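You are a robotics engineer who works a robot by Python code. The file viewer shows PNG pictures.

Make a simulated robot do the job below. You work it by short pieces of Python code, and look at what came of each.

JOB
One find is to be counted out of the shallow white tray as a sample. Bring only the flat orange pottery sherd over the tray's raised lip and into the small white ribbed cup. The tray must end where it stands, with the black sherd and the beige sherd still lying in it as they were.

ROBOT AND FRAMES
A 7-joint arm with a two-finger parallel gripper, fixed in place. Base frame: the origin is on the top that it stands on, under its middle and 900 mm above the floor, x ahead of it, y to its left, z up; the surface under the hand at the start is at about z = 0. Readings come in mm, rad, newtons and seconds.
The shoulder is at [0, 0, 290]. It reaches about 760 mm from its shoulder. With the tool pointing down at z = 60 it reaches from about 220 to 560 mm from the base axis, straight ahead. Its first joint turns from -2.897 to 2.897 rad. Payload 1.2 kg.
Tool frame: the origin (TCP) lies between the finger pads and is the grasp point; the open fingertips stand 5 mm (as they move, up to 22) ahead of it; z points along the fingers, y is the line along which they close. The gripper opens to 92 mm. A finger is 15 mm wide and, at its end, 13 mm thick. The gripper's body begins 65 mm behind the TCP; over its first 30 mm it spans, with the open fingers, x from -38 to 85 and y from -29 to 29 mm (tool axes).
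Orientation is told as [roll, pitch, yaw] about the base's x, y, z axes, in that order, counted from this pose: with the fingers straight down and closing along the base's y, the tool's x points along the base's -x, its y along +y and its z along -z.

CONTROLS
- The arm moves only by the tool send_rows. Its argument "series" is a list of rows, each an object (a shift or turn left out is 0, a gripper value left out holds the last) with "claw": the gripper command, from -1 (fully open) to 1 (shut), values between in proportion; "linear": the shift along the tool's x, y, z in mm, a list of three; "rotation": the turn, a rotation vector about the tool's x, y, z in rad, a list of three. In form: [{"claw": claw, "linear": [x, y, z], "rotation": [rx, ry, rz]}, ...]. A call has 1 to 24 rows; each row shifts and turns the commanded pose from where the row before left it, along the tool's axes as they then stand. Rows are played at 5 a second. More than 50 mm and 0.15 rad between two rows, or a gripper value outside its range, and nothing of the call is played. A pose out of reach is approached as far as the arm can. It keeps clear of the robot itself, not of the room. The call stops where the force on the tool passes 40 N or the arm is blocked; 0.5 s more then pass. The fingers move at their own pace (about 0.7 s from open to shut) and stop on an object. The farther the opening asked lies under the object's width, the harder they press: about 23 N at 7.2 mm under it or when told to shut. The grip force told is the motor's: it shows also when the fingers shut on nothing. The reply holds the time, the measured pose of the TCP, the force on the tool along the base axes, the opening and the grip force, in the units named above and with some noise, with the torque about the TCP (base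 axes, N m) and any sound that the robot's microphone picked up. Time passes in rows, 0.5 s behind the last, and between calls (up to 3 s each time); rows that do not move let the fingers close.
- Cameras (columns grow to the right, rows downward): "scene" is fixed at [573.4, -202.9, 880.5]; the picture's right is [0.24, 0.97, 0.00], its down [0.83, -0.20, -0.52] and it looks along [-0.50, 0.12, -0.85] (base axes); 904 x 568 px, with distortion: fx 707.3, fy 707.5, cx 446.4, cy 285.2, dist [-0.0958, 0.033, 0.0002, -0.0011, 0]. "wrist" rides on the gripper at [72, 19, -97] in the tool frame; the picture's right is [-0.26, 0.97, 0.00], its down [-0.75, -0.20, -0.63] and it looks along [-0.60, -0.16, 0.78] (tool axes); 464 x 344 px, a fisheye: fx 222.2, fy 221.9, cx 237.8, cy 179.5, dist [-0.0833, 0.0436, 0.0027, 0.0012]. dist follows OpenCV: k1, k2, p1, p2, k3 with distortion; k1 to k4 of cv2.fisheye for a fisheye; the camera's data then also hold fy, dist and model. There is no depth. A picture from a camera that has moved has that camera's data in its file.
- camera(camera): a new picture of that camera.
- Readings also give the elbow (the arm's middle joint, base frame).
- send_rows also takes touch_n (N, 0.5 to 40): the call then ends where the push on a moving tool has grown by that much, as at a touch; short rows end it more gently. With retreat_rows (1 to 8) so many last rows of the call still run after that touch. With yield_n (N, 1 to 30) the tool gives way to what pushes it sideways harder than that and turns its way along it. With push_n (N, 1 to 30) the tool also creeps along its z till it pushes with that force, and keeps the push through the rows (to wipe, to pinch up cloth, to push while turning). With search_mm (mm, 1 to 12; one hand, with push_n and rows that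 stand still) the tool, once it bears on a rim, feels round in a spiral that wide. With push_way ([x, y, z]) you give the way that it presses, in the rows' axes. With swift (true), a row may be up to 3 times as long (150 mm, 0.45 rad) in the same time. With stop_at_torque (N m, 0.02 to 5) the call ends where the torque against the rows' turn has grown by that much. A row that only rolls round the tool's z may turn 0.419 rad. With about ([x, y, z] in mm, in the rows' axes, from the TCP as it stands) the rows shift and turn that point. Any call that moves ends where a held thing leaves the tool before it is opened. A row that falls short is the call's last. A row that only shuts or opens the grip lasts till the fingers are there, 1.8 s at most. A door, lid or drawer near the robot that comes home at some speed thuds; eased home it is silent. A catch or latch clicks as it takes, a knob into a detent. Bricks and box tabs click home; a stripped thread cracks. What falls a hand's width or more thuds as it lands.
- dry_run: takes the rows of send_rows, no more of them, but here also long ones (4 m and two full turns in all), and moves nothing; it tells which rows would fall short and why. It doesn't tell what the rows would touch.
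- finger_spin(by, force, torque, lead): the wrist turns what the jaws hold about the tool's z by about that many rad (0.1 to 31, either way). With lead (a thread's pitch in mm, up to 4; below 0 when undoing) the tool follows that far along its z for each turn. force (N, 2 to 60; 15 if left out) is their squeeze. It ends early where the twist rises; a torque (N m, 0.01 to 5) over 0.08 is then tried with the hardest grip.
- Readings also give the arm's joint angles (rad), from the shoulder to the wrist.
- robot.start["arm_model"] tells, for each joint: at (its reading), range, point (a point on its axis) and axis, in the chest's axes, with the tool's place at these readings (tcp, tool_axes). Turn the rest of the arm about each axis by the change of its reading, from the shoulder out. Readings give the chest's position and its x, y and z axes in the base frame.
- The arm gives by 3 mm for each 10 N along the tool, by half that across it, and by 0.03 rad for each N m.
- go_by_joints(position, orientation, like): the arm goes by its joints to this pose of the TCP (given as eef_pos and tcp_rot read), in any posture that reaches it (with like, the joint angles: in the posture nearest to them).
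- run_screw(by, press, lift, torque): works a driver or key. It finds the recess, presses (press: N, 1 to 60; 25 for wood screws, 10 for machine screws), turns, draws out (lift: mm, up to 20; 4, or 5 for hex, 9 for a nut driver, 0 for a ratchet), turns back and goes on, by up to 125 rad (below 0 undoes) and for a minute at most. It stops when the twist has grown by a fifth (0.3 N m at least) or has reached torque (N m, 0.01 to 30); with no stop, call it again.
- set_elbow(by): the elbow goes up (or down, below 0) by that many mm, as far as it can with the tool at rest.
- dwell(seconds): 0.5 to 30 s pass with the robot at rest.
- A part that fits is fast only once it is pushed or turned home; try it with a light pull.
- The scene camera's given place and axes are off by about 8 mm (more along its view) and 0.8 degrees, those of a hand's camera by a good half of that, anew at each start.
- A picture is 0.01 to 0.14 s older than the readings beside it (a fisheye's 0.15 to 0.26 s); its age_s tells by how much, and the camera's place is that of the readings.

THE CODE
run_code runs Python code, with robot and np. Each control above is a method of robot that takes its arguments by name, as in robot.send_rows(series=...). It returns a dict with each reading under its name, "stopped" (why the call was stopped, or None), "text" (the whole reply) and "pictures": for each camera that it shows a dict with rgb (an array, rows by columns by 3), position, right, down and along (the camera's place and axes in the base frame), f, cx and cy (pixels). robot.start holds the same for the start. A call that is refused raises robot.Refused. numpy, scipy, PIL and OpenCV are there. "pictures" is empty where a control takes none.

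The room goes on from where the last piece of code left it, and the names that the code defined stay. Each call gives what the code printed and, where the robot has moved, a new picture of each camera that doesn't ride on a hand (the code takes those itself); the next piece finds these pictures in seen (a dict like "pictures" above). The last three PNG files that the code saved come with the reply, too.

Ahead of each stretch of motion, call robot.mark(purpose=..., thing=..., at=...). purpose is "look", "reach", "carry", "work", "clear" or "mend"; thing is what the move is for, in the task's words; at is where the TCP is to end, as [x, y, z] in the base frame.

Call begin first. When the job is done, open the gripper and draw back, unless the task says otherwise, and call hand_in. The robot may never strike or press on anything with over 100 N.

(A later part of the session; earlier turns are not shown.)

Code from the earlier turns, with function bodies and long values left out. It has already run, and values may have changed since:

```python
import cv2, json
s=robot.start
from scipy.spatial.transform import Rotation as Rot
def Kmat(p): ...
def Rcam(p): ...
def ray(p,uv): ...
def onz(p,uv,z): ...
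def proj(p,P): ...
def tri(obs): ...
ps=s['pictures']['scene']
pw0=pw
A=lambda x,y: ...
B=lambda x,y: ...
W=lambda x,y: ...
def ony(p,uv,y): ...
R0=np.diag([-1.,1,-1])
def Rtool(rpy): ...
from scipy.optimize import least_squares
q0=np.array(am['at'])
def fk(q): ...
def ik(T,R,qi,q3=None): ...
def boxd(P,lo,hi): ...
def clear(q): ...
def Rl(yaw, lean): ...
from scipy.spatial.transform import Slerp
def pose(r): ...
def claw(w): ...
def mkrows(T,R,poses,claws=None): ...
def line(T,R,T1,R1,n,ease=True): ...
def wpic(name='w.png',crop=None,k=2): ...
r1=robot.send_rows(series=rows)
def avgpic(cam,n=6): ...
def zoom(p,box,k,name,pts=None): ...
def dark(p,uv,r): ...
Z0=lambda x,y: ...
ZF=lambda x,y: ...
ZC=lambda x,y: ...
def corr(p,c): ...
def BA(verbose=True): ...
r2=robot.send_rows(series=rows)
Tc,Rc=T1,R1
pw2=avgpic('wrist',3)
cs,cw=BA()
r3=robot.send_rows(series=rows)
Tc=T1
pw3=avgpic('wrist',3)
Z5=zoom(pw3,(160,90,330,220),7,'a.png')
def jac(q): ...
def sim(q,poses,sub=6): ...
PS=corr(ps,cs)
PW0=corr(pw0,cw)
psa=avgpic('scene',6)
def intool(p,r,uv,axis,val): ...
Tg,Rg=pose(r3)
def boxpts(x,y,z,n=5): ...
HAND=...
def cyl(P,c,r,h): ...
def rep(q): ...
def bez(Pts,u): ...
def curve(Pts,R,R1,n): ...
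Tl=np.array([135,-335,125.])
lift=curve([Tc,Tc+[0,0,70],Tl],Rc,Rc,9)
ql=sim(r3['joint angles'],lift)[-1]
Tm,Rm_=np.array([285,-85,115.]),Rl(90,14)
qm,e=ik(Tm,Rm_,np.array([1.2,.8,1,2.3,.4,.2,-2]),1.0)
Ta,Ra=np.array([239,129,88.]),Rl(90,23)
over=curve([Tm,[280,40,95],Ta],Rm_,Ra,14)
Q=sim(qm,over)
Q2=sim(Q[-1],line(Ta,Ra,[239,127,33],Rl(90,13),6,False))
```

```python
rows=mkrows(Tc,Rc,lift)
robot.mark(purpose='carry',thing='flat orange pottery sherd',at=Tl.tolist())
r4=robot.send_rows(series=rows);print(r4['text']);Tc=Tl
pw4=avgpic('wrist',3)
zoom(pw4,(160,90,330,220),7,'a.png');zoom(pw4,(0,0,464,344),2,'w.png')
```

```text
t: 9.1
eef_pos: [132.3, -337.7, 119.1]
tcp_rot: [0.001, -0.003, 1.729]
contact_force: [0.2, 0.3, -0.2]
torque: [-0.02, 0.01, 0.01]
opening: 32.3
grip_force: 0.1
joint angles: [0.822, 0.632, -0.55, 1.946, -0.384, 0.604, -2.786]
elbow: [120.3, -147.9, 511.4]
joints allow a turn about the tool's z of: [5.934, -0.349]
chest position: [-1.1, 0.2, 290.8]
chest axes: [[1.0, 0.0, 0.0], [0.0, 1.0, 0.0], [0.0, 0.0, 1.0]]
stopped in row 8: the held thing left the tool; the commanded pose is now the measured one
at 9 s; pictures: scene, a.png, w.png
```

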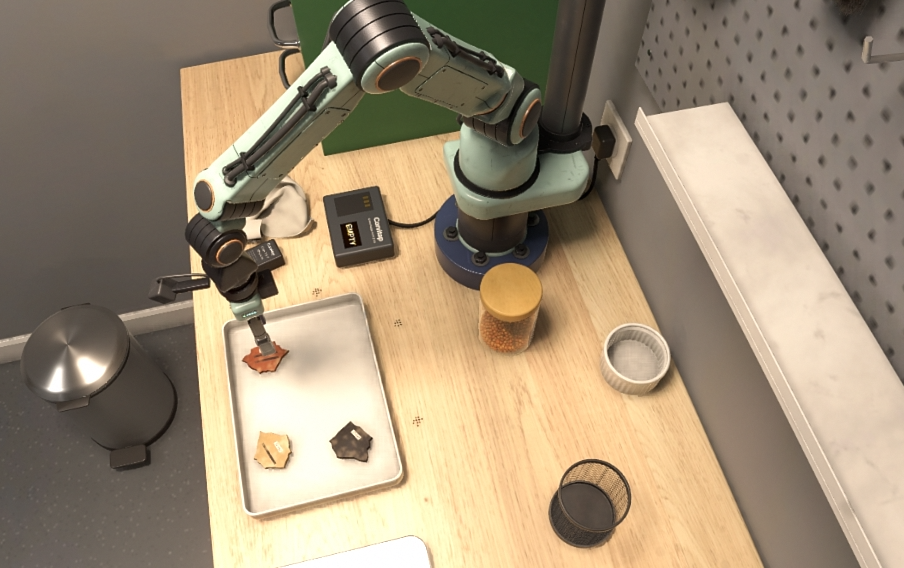

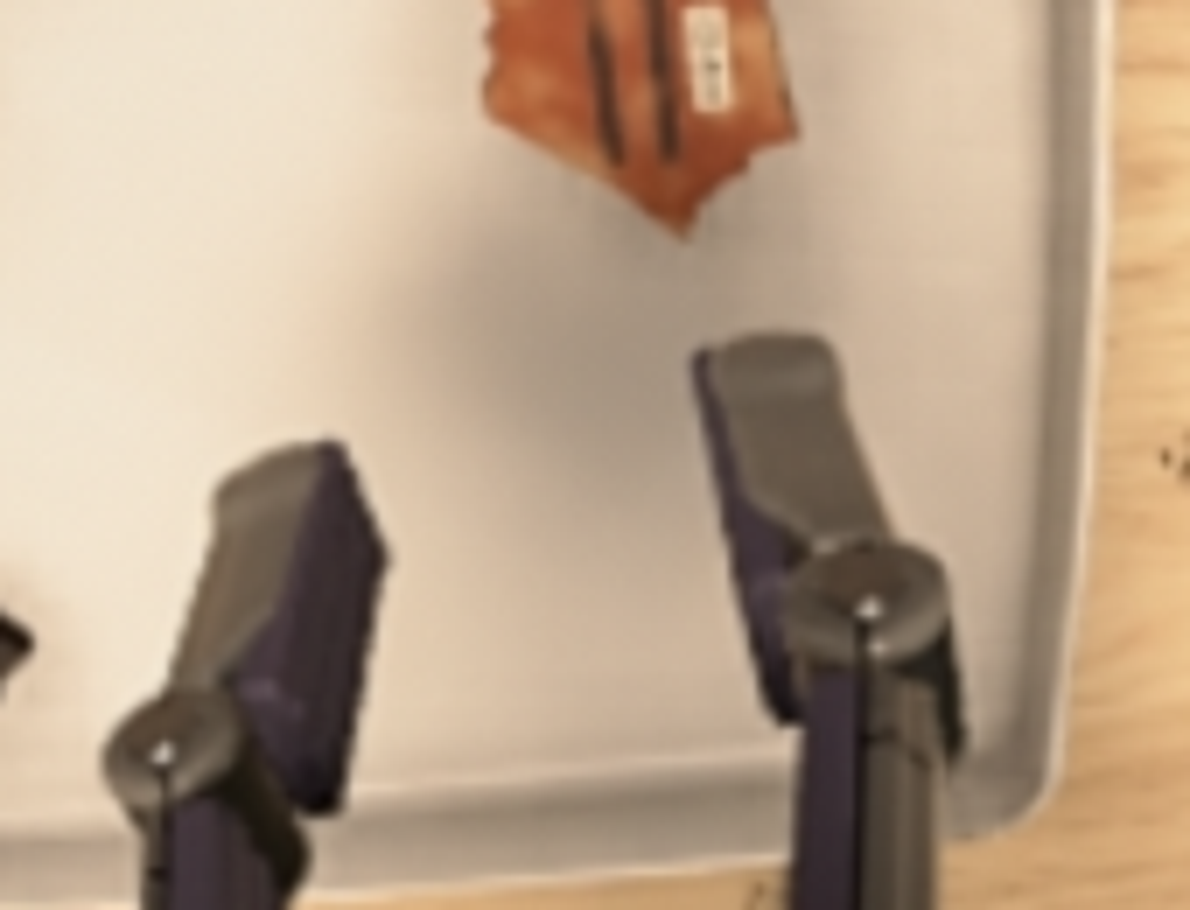

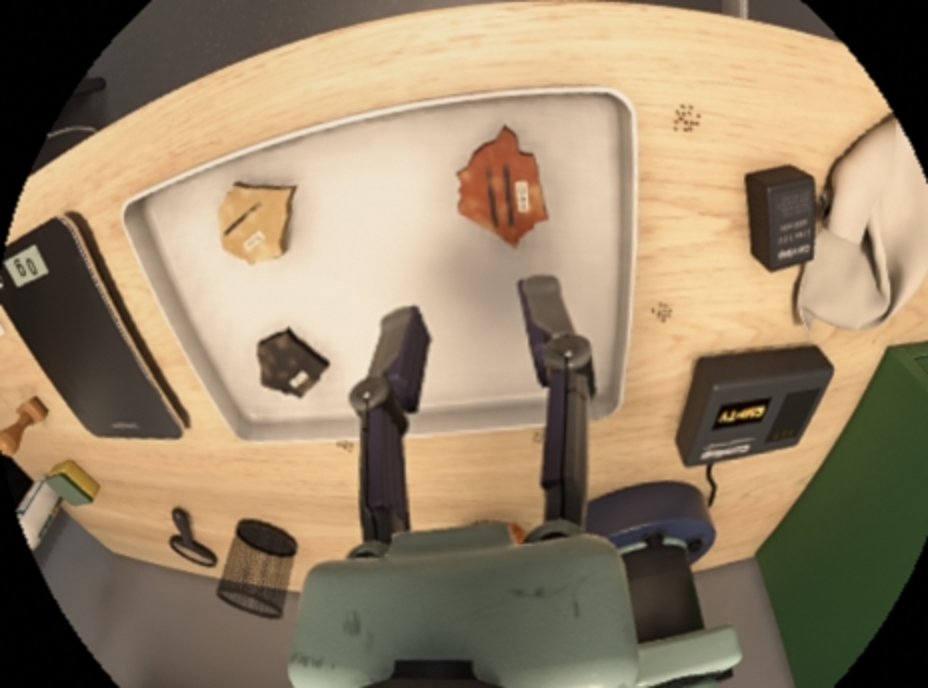

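```python
Z7=zoom(pw4,(210,50,295,135),11,'a.png')
print('pads empty',intool(pw4,r4,[Z5(338,442),Z5(692,355)],0,7.5),intool(pw4,r4,[Z5(390,552)],0,-7.5))
for z in(13,15,17):print('oC,oA,oB in tool at grip',intool(pw3,r3,[Z5(330,588),Z5(780,622),Z5(298,390)],2,z).tolist())
ps4=avgpic('scene',6)
zoom(ps4,(232,325,302,385),14,'b.png');zoom(pw3,(185,135,235,190),18,'c.png')
```

```text
pads empty [[  7.5 -16.6  19.9]
 [  7.5  17.1  20.3]] [[ -7.5 -16.8  22.5]]
oC,oA,oB in tool at grip [[-3.3, -18.1, 13.0], [-18.3, 21.4, 13.0], [17.4, -13.6, 13.0]]
oC,oA,oB in tool at grip [[-4.7, -18.9, 15.0], [-19.9, 21.3, 15.0], [16.4, -14.2, 15.0]]
oC,oA,oB in tool at grip [[-6.0, -19.6, 17.0], [-21.5, 21.3, 17.0], [15.4, -14.9, 17.0]]
at 9 s; pictures: a.png, b.png, c.png
```

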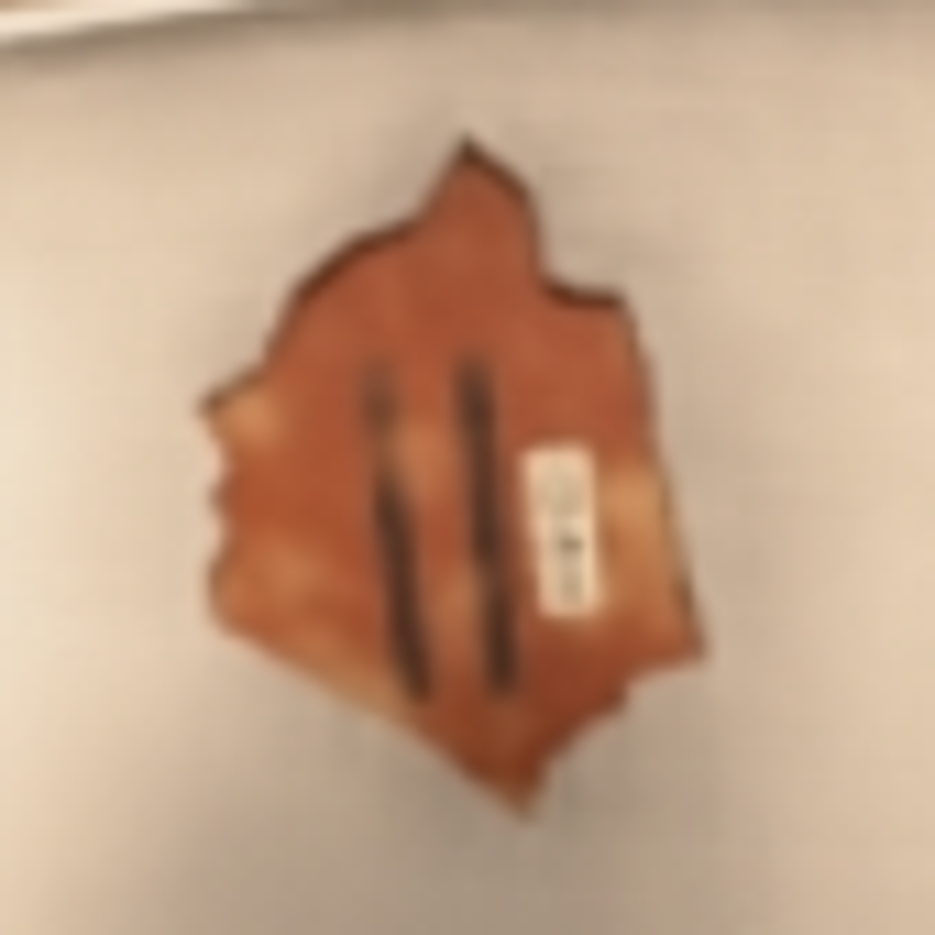

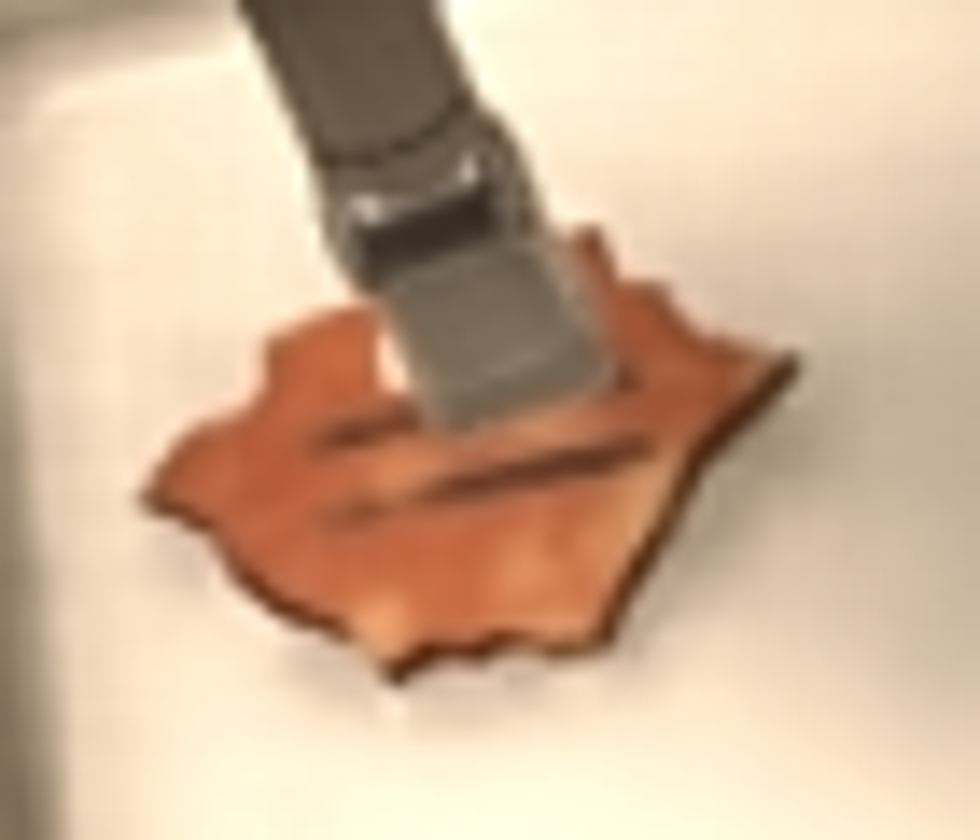

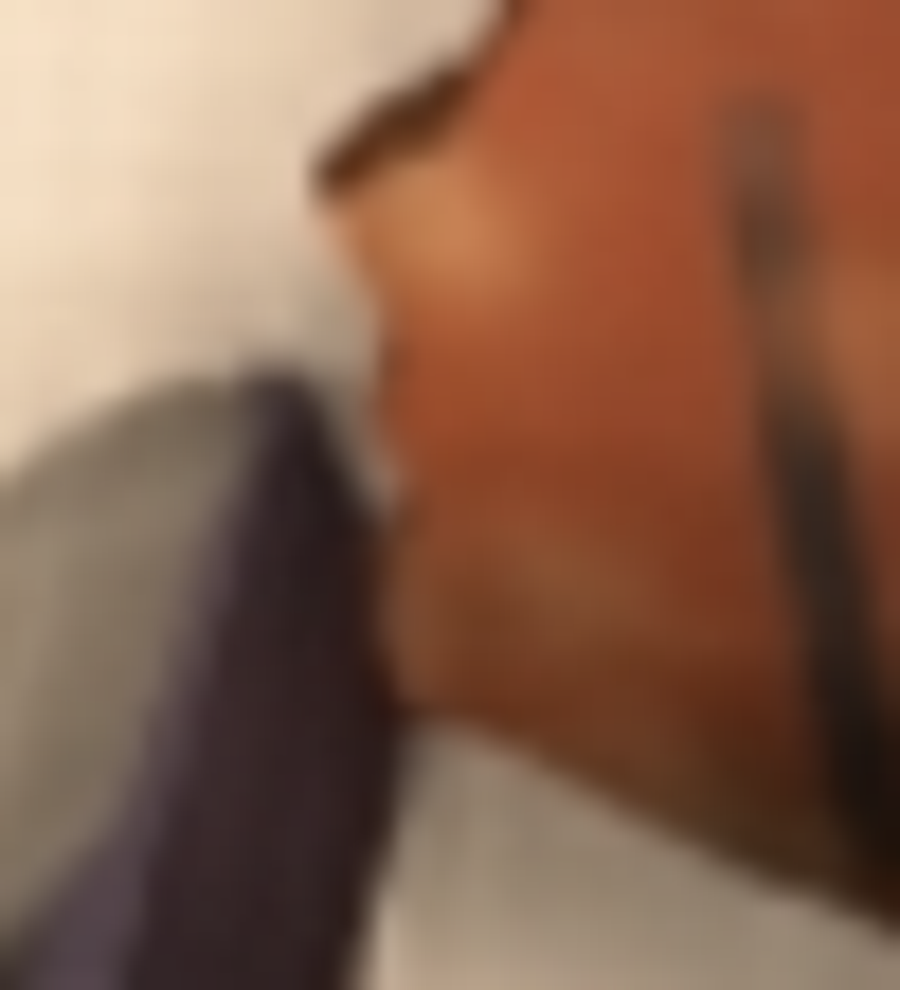

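```python
c4=corr(pw4,cw)
old={'olab':[101.2,-355.6,14.4],'oL':[105.7,-389.2,9],'oR':[105.8,-324.4,8],'oA':[89.9,-341.5,12.4],'oB':[131.1,-367.4,8],'oC':[132.1,-346.8,8],'oD':[95.5,-374,12.5],'oC2':[131.6,-352,8]}
new={'olab':(563,530),'oL':(467,150),'oR':(527,822),'oA':(703,660),'oB':(198,410),'oC':(217,622),'oD':(620,308),'oC2':(209,578)}
N={}
for k in old:
    N[k]=onz(c4,Z7(*new[k]),old[k][2])[0];print(k,N[k],N[k]-old[k])
d=N['oA']-N['oD'];print(np.degrees(np.arctan2(d[1],d[0])))
a=np.array([old[k][:2] for k in old]);b=np.array([N[k][:2] for k in old]);a-=a.mean(0);b-=b.mean(0)
print('turn',np.degrees(np.arctan2((a[:,0]*b[:,1]-a[:,1]*b[:,0]).sum(),(a*b).sum())))
print(onz(c4,dark(pw4,W(685,118),11),0),onz(c4,dark(pw4,W(662,312),7),0))
```

```text
olab [ 107.084 -349.07    14.4  ] [5.884 6.53  0.   ]
oL [ 112.042 -384.335    9.   ] [6.342 4.865 0.   ]
oR [ 112.13  -317.333    8.   ] [6.33  7.067 0.   ]
oA [  94.97 -334.67   12.4 ] [5.07 6.83 0.  ]
oB [ 138.031 -362.046    8.   ] [6.931 5.354 0.   ]
oC [ 138.956 -341.049    8.   ] [6.856 5.751 0.   ]
oD [ 100.381 -369.247   12.5  ] [4.881 4.753 0.   ]
oC2 [ 139.127 -345.527    8.   ] [7.527 6.473 0.   ]
98.89411387238746
turn -0.2309221697972089
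[[  14.429 -387.531    0.   ]] [[  20.497 -264.276    0.   ]]
at 9 s; pictures: none, as the robot has not moved
```

```python
w=robot.camera(camera='wrist');print(w['text']);pw5=w['pictures']['wrist']
print(pw4['position'],pw5['position'],pw4['along'],pw5['along'],pw4['age_s'],pw5['age_s'])
c5=corr(pw5,cw)
print(dark(pw4,W(685,118),11),dark(pw5,W(685,118),11),dark(pw4,W(662,312),7),dark(pw5,W(662,312),7))
print(onz(c5,dark(pw5,W(685,118),11),0),onz(c5,dark(pw5,W(662,312),7),0))
Z7=zoom(pw5,(210,50,295,135),11,'a.png')
```

```text
taken
[ 123.6 -412.6  218.2] [ 123.6 -412.6  218.2] [ 0.067  0.622 -0.78 ] [ 0.067  0.622 -0.78 ] 0.24 0.24
(np.float64(342.56070375829034), np.float64(59.52358142962417)) (np.float64(342.57342150557116), np.float64(59.53229459190144)) (np.float64(330.54290195284835), np.float64(155.91520793281393)) (np.float64(330.5442496793502), np.float64(155.88264215476698))
[[  14.413 -387.523    0.   ]] [[  20.502 -264.326    0.   ]]
at 9 s; pictures: a.png
```

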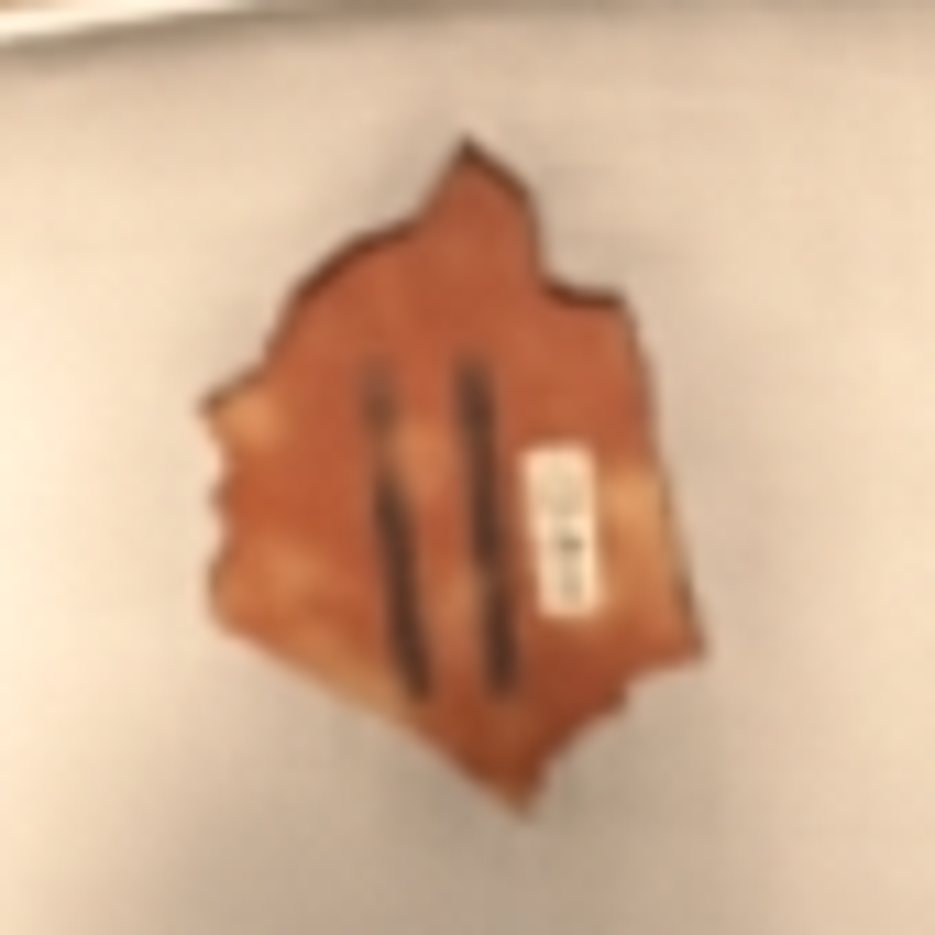

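```python
kn=[([14.5,-391.8,0],dark(pw5,W(685,118),11)),([18.7,-272.2,0],dark(pw5,W(662,312),7)),([245.7,-351.5,14.5],W(254,240)),([251.8,-252,14.9],W(299,380))]
def f(d):
    c=dict(c5);c['position']=c5['position']+d
    return np.concatenate([proj(c,P)[0]-u for P,u in kn])
o=least_squares(f,np.zeros(3));print(o.x,o.fun)
c=dict(c5);c['position']=c5['position']+o.x
for k in old:
    N[k]=onz(c,Z7(*new[k]),old[k][2])[0];print(k,N[k],N[k]-old[k])
Z8=lambda x,y:(232+(x+.5)/14-.5,325+(y+.5)/14-.5)
for k,u in {'oL':(138,495),'oR':(797,357),'oB':(393,670),'oC':(603,632)}.items(): print(k,onz(PS,Z8(*u),old[k][2])[0]-old[k])
```

```text
[-3.66  -2.503 -5.608] [-0.837 -1.034  0.661 -1.081  0.281  1.072  0.465  1.136]
olab [ 103.836 -353.365   14.4  ] [2.636 2.235 0.   ]
oL [ 108.653 -387.654    9.   ] [2.953 1.546 0.   ]
oR [ 108.738 -322.408    8.   ] [2.938 1.992 0.   ]
oA [  92.043 -339.334   12.4  ] [2.143 2.166 0.   ]
oB [ 133.958 -365.947    8.   ] [2.858 1.453 0.   ]
oC [ 134.859 -345.501    8.   ] [2.759 1.299 0.   ]
oD [  97.31  -372.984   12.5  ] [1.81  1.016 0.   ]
oC2 [ 135.025 -349.861    8.   ] [3.425 2.139 0.   ]
oL [3.622 1.169 0.   ]
oR [2.843 1.769 0.   ]
oB [2.272 2.025 0.   ]
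oC [1.899 2.    0.   ]
at 9 s; pictures: none, as the robot has not moved
```

```python
Tc,Rc=pose(r4)
yaw=np.radians(9.5);vax=np.array([-np.sin(yaw),np.cos(yaw),0])
Rg2=Rot.from_rotvec(vax*np.radians(1.2)).as_matrix()@Rl(99.5,0)
print(Rg2[:,2],Rg2[:,1])
T1=np.array([114.8,-350.2,27.])
rows=mkrows(Tc,Rc,curve([Tc,T1+[0,0,50],T1],Rc,Rg2,10),claw(53))
robot.mark(purpose='mend',thing='flat orange pottery sherd',at=[114.8,-350.2,21.])
r5=robot.send_rows(series=rows);print(r5['text']);Tc,Rc=T1,Rg2
if not r5['stopped'] and abs(r5['contact_force'][2])<3:
    rows=mkrows(Tc,Rc,line(Tc,Rc,Tc+[0,0,-10],Rc,7,False))
    r6=robot.send_rows(series=rows,touch_n=2.5);print(r6['text'])
pw6=wpic('a.png',(160,90,330,220),7)
```

```text
[-0.021 -0.003 -1.   ] [-0.986 -0.165  0.021]
t: 11.3
eef_pos: [115.1, -351.2, 28.5]
tcp_rot: [0.02, -0.005, 1.739]
contact_force: [0.0, 0.8, 0.0]
torque: [0.0, 0.0, -0.01]
opening: 53.1
grip_force: 0.1
joint angles: [0.906, 0.913, -0.506, 1.883, -0.407, 0.387, -2.813]
elbow: [139.8, -201.8, 445.7]
joints allow a turn about the tool's z of: [6.109, -0.349]
chest position: [-1.1, 0.2, 290.8]
chest axes: [[1.0, 0.0, 0.0], [0.0, 1.0, 0.0], [0.0, 0.0, 1.0]]
t: 13.1
eef_pos: [114.7, -349.4, 23.1]
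tcp_rot: [0.02, -0.005, 1.739]
contact_force: [0.5, 0.4, 1.0]
torque: [-0.04, -0.05, -0.01]
opening: 53.1
grip_force: 0.3
joint angles: [0.909, 0.929, -0.503, 1.883, -0.407, 0.37, -2.813]
elbow: [139.5, -205.1, 441.8]
joints allow a turn about the tool's z of: [6.283, -0.349]
chest position: [-1.1, 0.2, 290.8]
chest axes: [[1.0, 0.0, 0.0], [0.0, 1.0, 0.0], [0.0, 0.0, 1.0]]
stopped in row 6: the force on the tool changed by as much as was asked; the commanded pose now lies on the row's line, as far along as the tool got
at 13 s; pictures: scene, a.png
```

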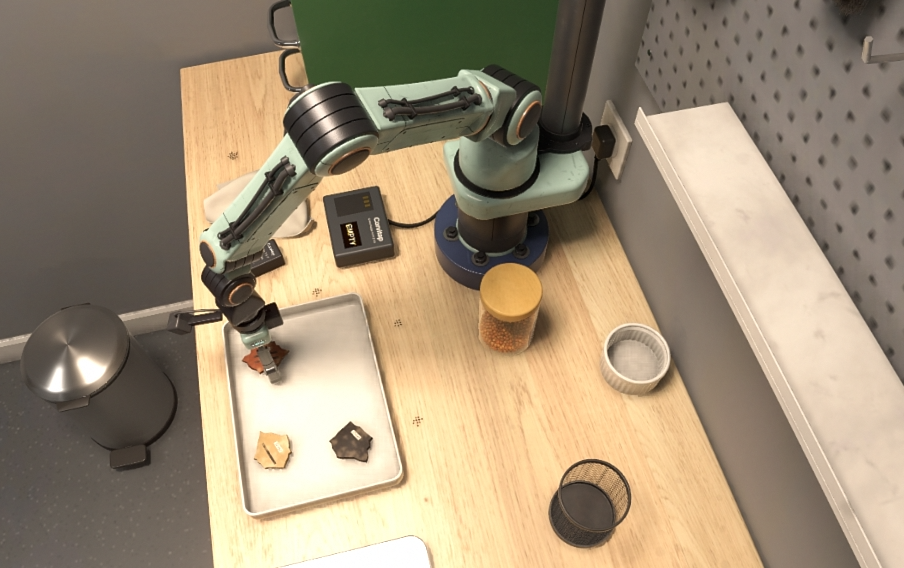

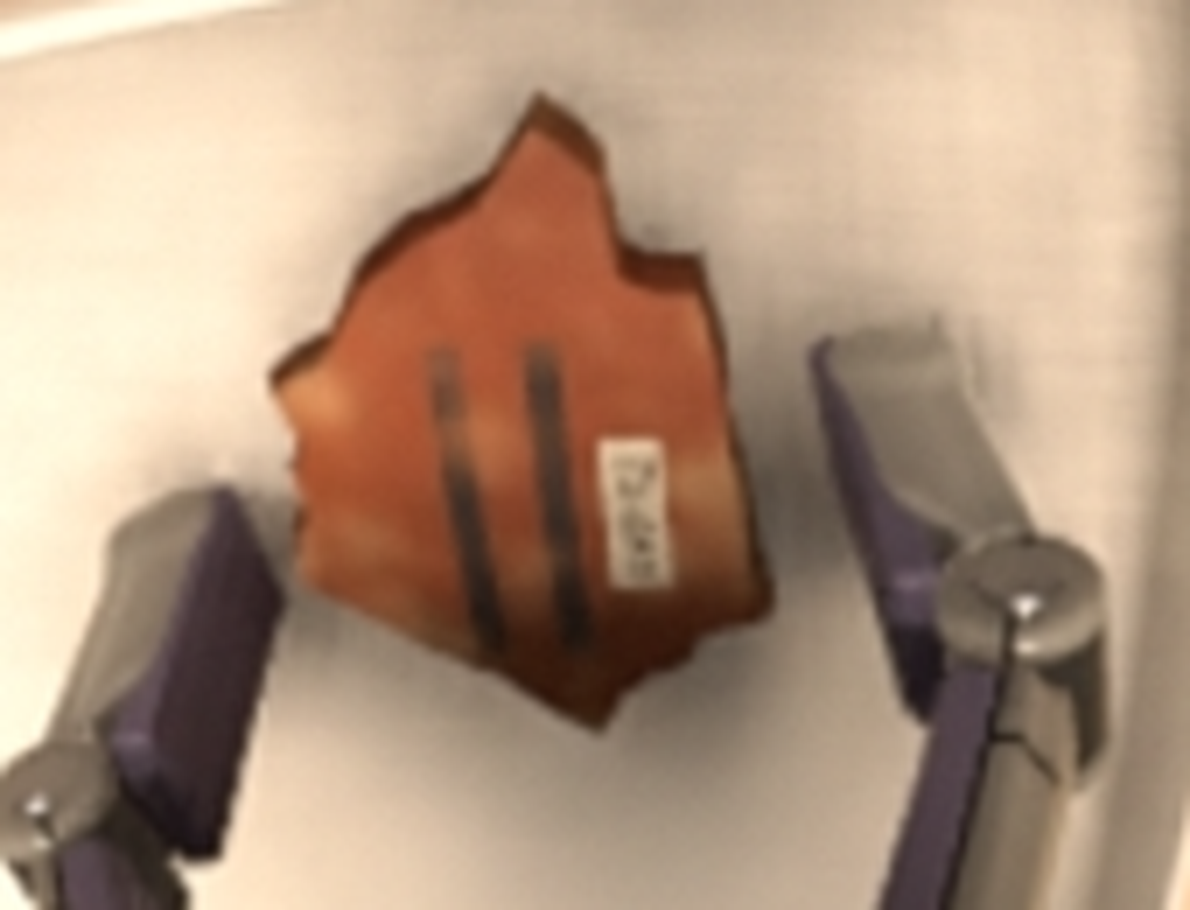

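```python
def camtool(p):
    q=dict(p);q['position']=np.array([72,19,-97.])
    Rm=pose(r2)[1].T@Rcam(pw2);q['right'],q['down'],q['along']=Rm.T
    return corr(q,cw)
CT=camtool(pw6)
def it(uv,axis,val):
    d=ray(CT,uv);o=CT['position'];return (o+d*((val-o[axis])/d[:,axis:axis+1])).round(1)
print('pads',it([Z5(228,487),Z5(808,352)],0,7.5).tolist(),it([Z5(287,598)],0,-7.5),'oC',it([Z5(300,582),Z5(297,535)],2,15).tolist(),'edge',it([Z5(700,290),Z5(765,618)],2,10.5).tolist())
Tc=np.array([114.8,-350.2,22.6])
piv=Tc+Rc@[0,-30,19.5]
dR=Rot.from_rotvec(vax*np.radians(5.3)).as_matrix()
T1=piv+dR@(Tc-piv)+[0,0,0.3]+vax*1.0;R1=dR@Rc
P=line(Tc,Rc,T1,R1,4)+[(T1,R1)]*5
rows=mkrows(Tc,Rc,P,[claw(w_) for w_ in(53,53,49.5,49.5,46,42,38,38,38)])
robot.mark(purpose='mend',thing='flat orange pottery sherd',at=T1.tolist())
r7=robot.send_rows(series=rows);print(r7['text']);Tc,Rc=T1,R1
pw7=wpic('a.png',(160,90,330,220),7)
```

```text
pads [[7.5, -28.5, 18.2], [7.5, 25.6, 17.8]] [[ -7.5 -28.6  20.1]] oC [[-2.6, -24.6, 15.0], [2.6, -23.0, 15.0]] edge [[19.3, 17.9, 10.5], [-14.7, 16.7, 10.5]]
t: 15.7
eef_pos: [115.2, -349.0, 26.8]
tcp_rot: [0.107, 0.005, 1.736]
contact_force: [-0.8, -1.5, 5.8]
mean force: [0.13, -0.41, 5.18]
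torque: [-0.01, -0.07, -0.03]
opening: 43.4
grip_force: 14.6
joint angles: [0.834, 0.927, -0.52, 1.881, -0.33, 0.407, -2.775]
elbow: [156.2, -195.4, 443.9]
joints allow a turn about the tool's z of: [6.109, -0.349]
chest position: [-1.1, 0.2, 290.8]
chest axes: [[1.0, 0.0, 0.0], [0.0, 1.0, -0.0001], [0.0, 0.0001, 1.0]]
at 16 s; pictures: scene, a.png
```

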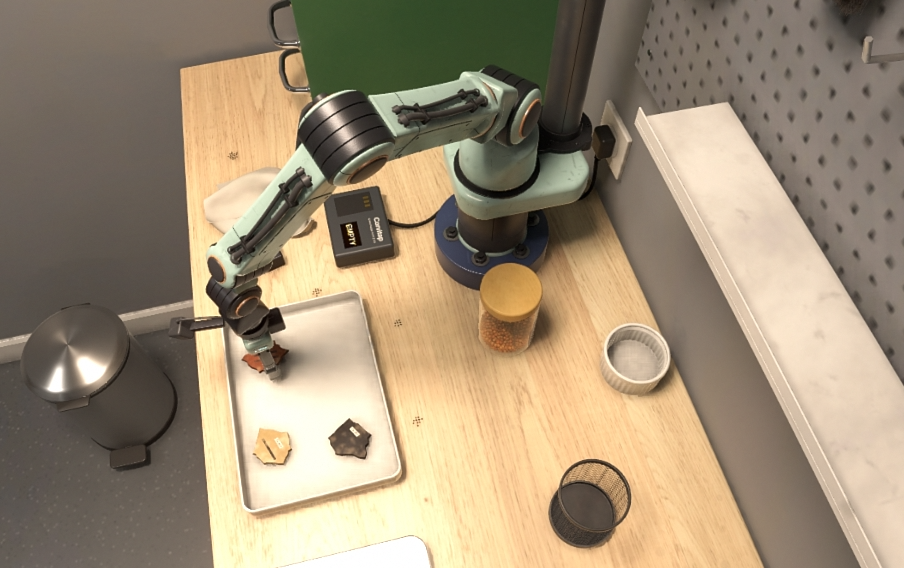

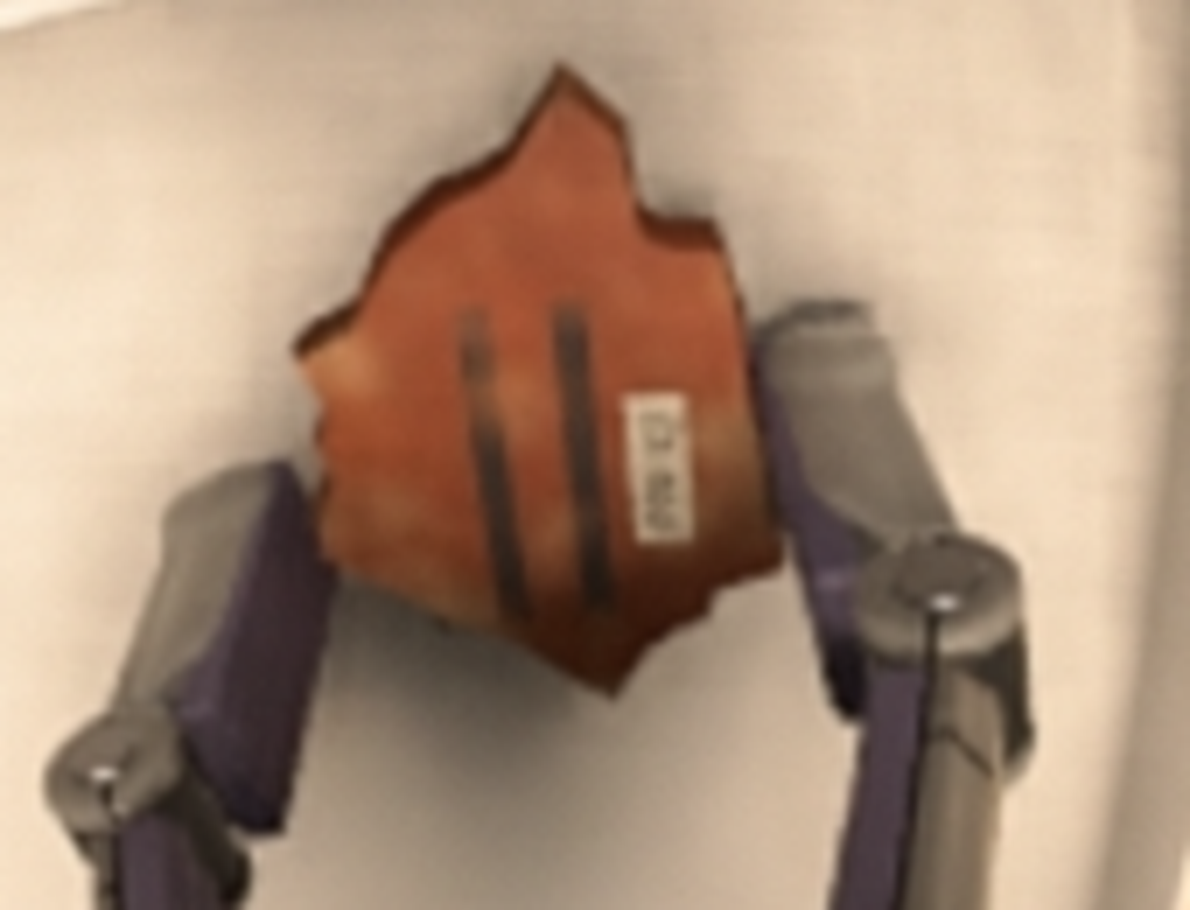

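```python
def trayshift(p):
    out=[]
    for n,(x,y),r_,z in[('beige',(272,450),24,10),('black',(351,442),26,10),('c1',(358,297),10,20),('c2',(398,477),10,20),('c3',(250,511),10,20)]:
        a=cv2.cvtColor(ps['rgb'],cv2.COLOR_RGB2GRAY).astype(np.float32);b=cv2.cvtColor(p['rgb'],cv2.COLOR_RGB2GRAY).astype(np.float32)
        up=lambda i:cv2.resize(i,None,fx=6,fy=6,interpolation=cv2.INTER_CUBIC)
        m=cv2.matchTemplate(up(b[y-r_-8:y+r_+8,x-r_-8:x+r_+8]),up(a[y-r_:y+r_,x-r_:x+r_]),cv2.TM_CCOEFF_NORMED)
        j,i=np.unravel_index(m.argmax(),m.shape);d=np.array([i,j])/6-8
        D=onz(PS,np.array([x,y])+d,z)[0]-onz(PS,(x,y),z)[0];print(n,D[:2].round(1),round(float(m.max()),2));out.append(D)
    return out
trayshift(seen['scene']);
```

```text
beige [-5.5  0.6] 0.9
black [-4.4 -1. ] 0.99
c1 [-4.1 -0.5] 0.96
c2 [-4.1 -0.9] 0.99
c3 [-4.1 -0.8] 0.99
at 16 s; pictures: none, as the robot has not moved
```

```python
uax=np.array([np.cos(yaw),np.sin(yaw),0])
T1=Tc+uax*4.2;T2=T1+[0,0,16]
P=line(Tc,Rc,T1,Rc,3)+line(T1,Rc,T2,Rc,7)+[(T2,Rc)]*2
robot.mark(purpose='mend',thing='flat orange pottery sherd',at=T2.tolist())
r8=robot.send_rows(series=mkrows(Tc,Rc,P));print(r8['text']);Tc=T2
pw8=wpic('a.png',(160,90,330,220),7)
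trayshift(robot.camera(camera='scene')['pictures']['scene']);
```

```text
t: 18.2
eef_pos: [119.2, -348.3, 41.6]
tcp_rot: [0.109, 0.004, 1.738]
contact_force: [-0.6, -0.3, 0.0]
mean force: [-0.07, -0.18, -0.13]
torque: [0.0, 0.01, 0.06]
opening: 43.4
grip_force: 14.3
joint angles: [0.819, 0.888, -0.529, 1.89, -0.328, 0.442, -2.773]
elbow: [153.8, -183.1, 452.2]
joints allow a turn about the tool's z of: [6.109, -0.349]
chest position: [-1.1, 0.2, 290.8]
chest axes: [[1.0, 0.0, 0.0], [0.0, 1.0, 0.0], [0.0, 0.0, 1.0]]
beige [-3.4  1.2] 0.9
black [-2.2 -0.5] 0.99
c1 [-2.   0.1] 0.97
c2 [-2.  -0.2] 0.99
c3 [-1.9 -0.2] 0.99
at 18 s; pictures: scene, a.png
```

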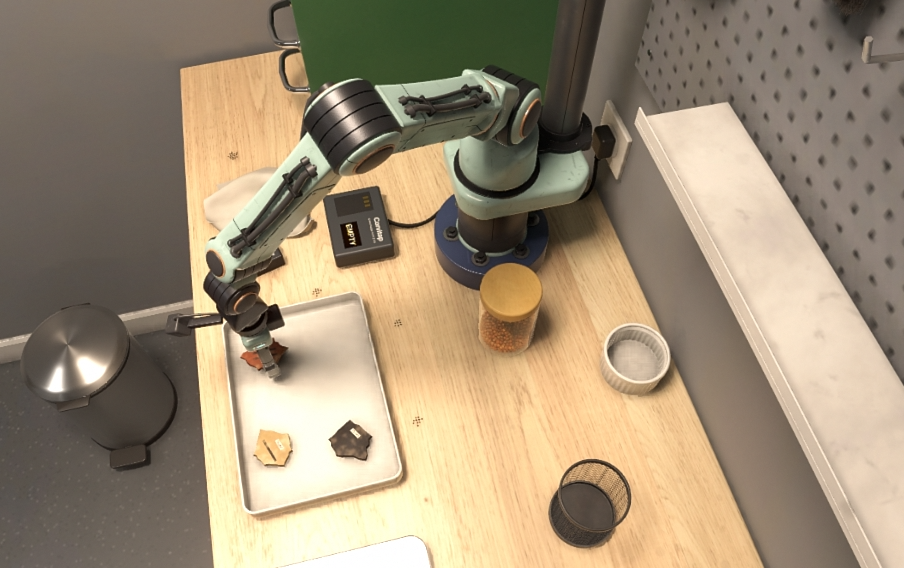

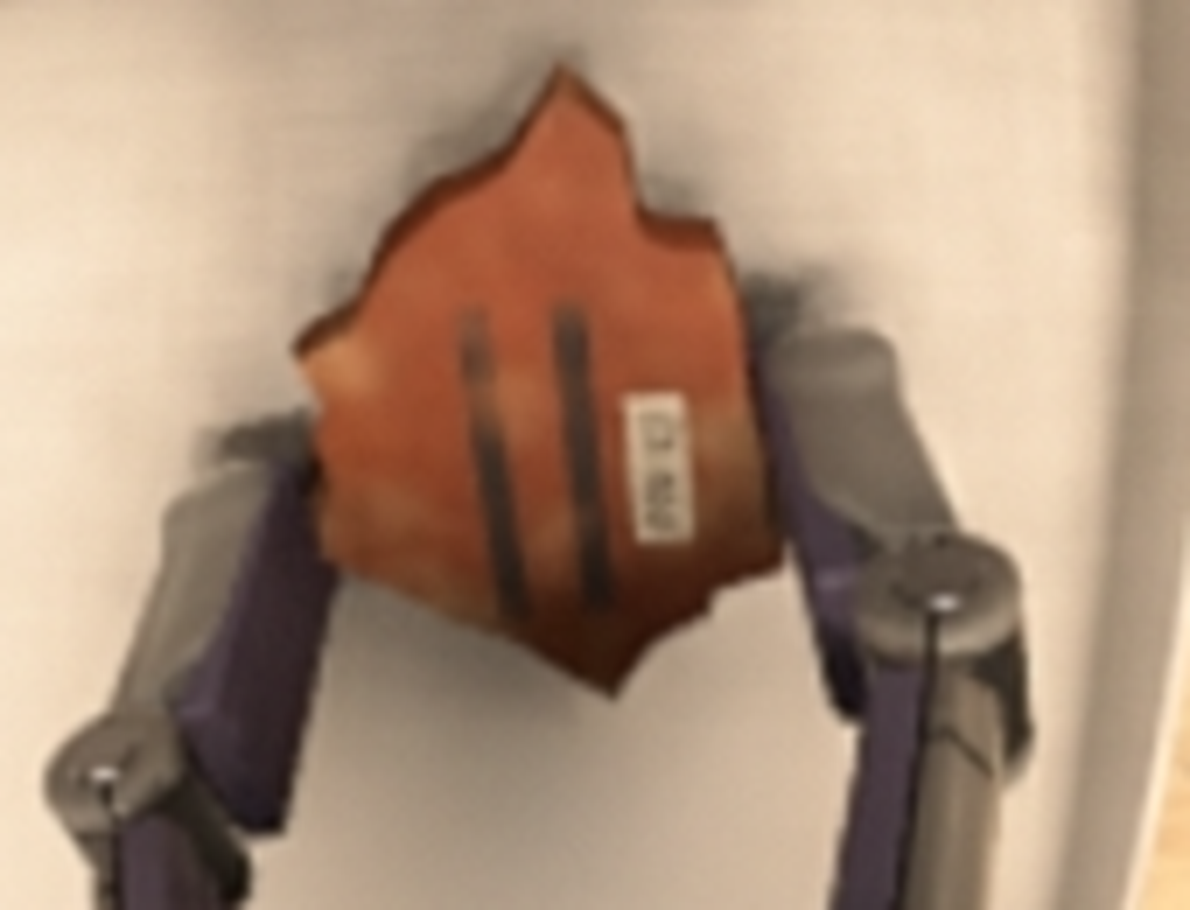

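```python
Tl,Rl_=np.array([150,-325,122.]),Rl(99,0)
lift=curve([Tc,Tc+[0,0,55],Tl],Rc,Rl_,9)
ql=sim(r8['joint angles'],lift)[-1]
low=min(rep(ql+(qm-ql)*a)[2] for a in np.linspace(0,1,21));print(low)
assert low>38
robot.mark(purpose='carry',thing='flat orange pottery sherd',at=Tl.tolist())
r9=robot.send_rows(series=mkrows(Tc,Rc,lift));print(r9['text']);Tc,Rc=Tl,Rl_
def held(p):
    a=cv2.cvtColor(pw8['rgb'],cv2.COLOR_RGB2GRAY)[130:178,220:262];b=cv2.cvtColor(p['rgb'],cv2.COLOR_RGB2GRAY)[122:186,212:270]
    m=cv2.matchTemplate(b,a,cv2.TM_CCOEFF_NORMED);j,i=np.unravel_index(m.argmax(),m.shape);return int(i-8),int(j-8),float(m.max())
h=held(robot.camera(camera='wrist')['pictures']['wrist']);print(h)
if not r9['stopped'] and r9['grip_force']>10 and abs(h[0])+abs(h[1])<=1:
    robot.mark(purpose='carry',thing='flat orange pottery sherd',at=Tm.tolist())
    r10=robot.go_by_joints(position=Tm.tolist(),orientation=Rot.from_matrix(Rm_@R0).as_euler('xyz').tolist(),like=qm.tolist());print(r10['text']);Tc,Rc=Tm,Rm_
pw10=wpic();print(held(pw10))
```

```text
46
t: 20.4
eef_pos: [149.9, -324.6, 122.3]
tcp_rot: [0.0, 0.002, 1.73]
contact_force: [0.5, 0.2, -0.1]
torque: [0.02, 0.03, 0.03]
opening: 43.4
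grip_force: 14.3
joint angles: [0.759, 0.616, -0.548, 1.969, -0.37, 0.595, -2.737]
elbow: [129.8, -138.9, 513.5]
joints allow a turn about the tool's z of: [5.934, -0.349]
chest position: [-1.1, 0.2, 290.8]
chest axes: [[1.0, 0.0, 0.0], [0.0, 1.0, 0.0], [0.0, 0.0, 1.0]]
(0, 0, 0.983185887336731)
t: 23.1
eef_pos: [285.5, -85.4, 115.2]
tcp_rot: [-0.003, -0.242, 1.572]
contact_force: [-0.1, 0.0, 0.1]
torque: [0.0, 0.02, 0.01]
opening: 43.4
grip_force: 13.9
joint angles: [1.14, 0.693, 0.935, 2.168, 0.368, 0.565, -2.075]
elbow: [105.9, -169.4, 500.5]
chest position: [-1.1, 0.2, 290.8]
chest axes: [[1.0, 0.0, 0.0], [0.0, 1.0, 0.0], [0.0, 0.0, 1.0]]
(0, -1, 0.9611616134643555)
at 23 s; pictures: scene, w.png
```

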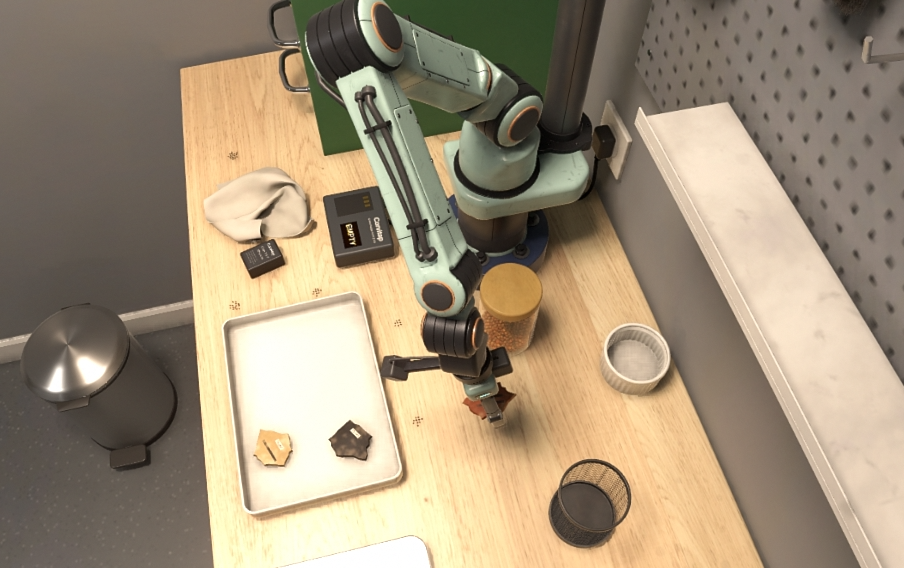

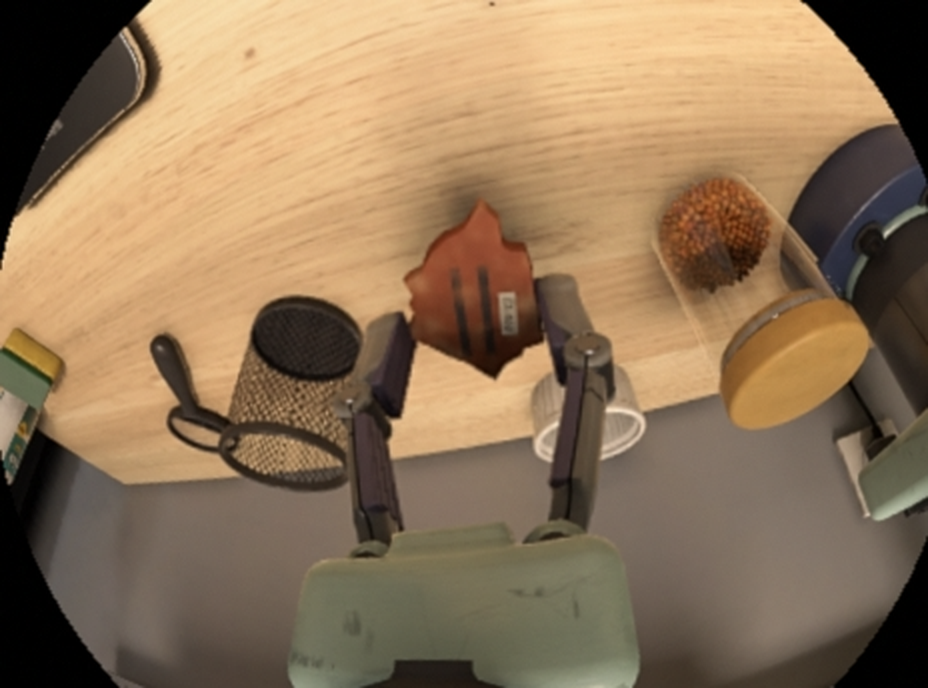

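```python
def camat(T,R):
    q=dict(CT);q['position']=T+R@CT['position'];q['right'],q['down'],q['along']=(R@Rcam(CT)).T;return q
c10=camat((Tm+pose(r10)[0])/2,pose(r10)[1])
circ=lambda c,r_,z,n=30:[[c[0]+r_*np.cos(a),c[1]+r_*np.sin(a),z] for a in np.linspace(0,2*np.pi,n,endpoint=False)]
zoom(pw10,(240,120,450,250),6,'a.png',proj(c10,circ((238.8,130),43,46)+circ((147,-22.6),38,118)))
zoom(pw10,(160,90,330,220),7,'b.png')
T,R=pose(r10)
zoom(seen['scene'],(370,290,540,440),6,'c.png',proj(PS,T+boxpts((55,100),(0,42),(-125,-80),2)@R.T))
```

```text
at 23 s; pictures: a.png, b.png, c.png
```

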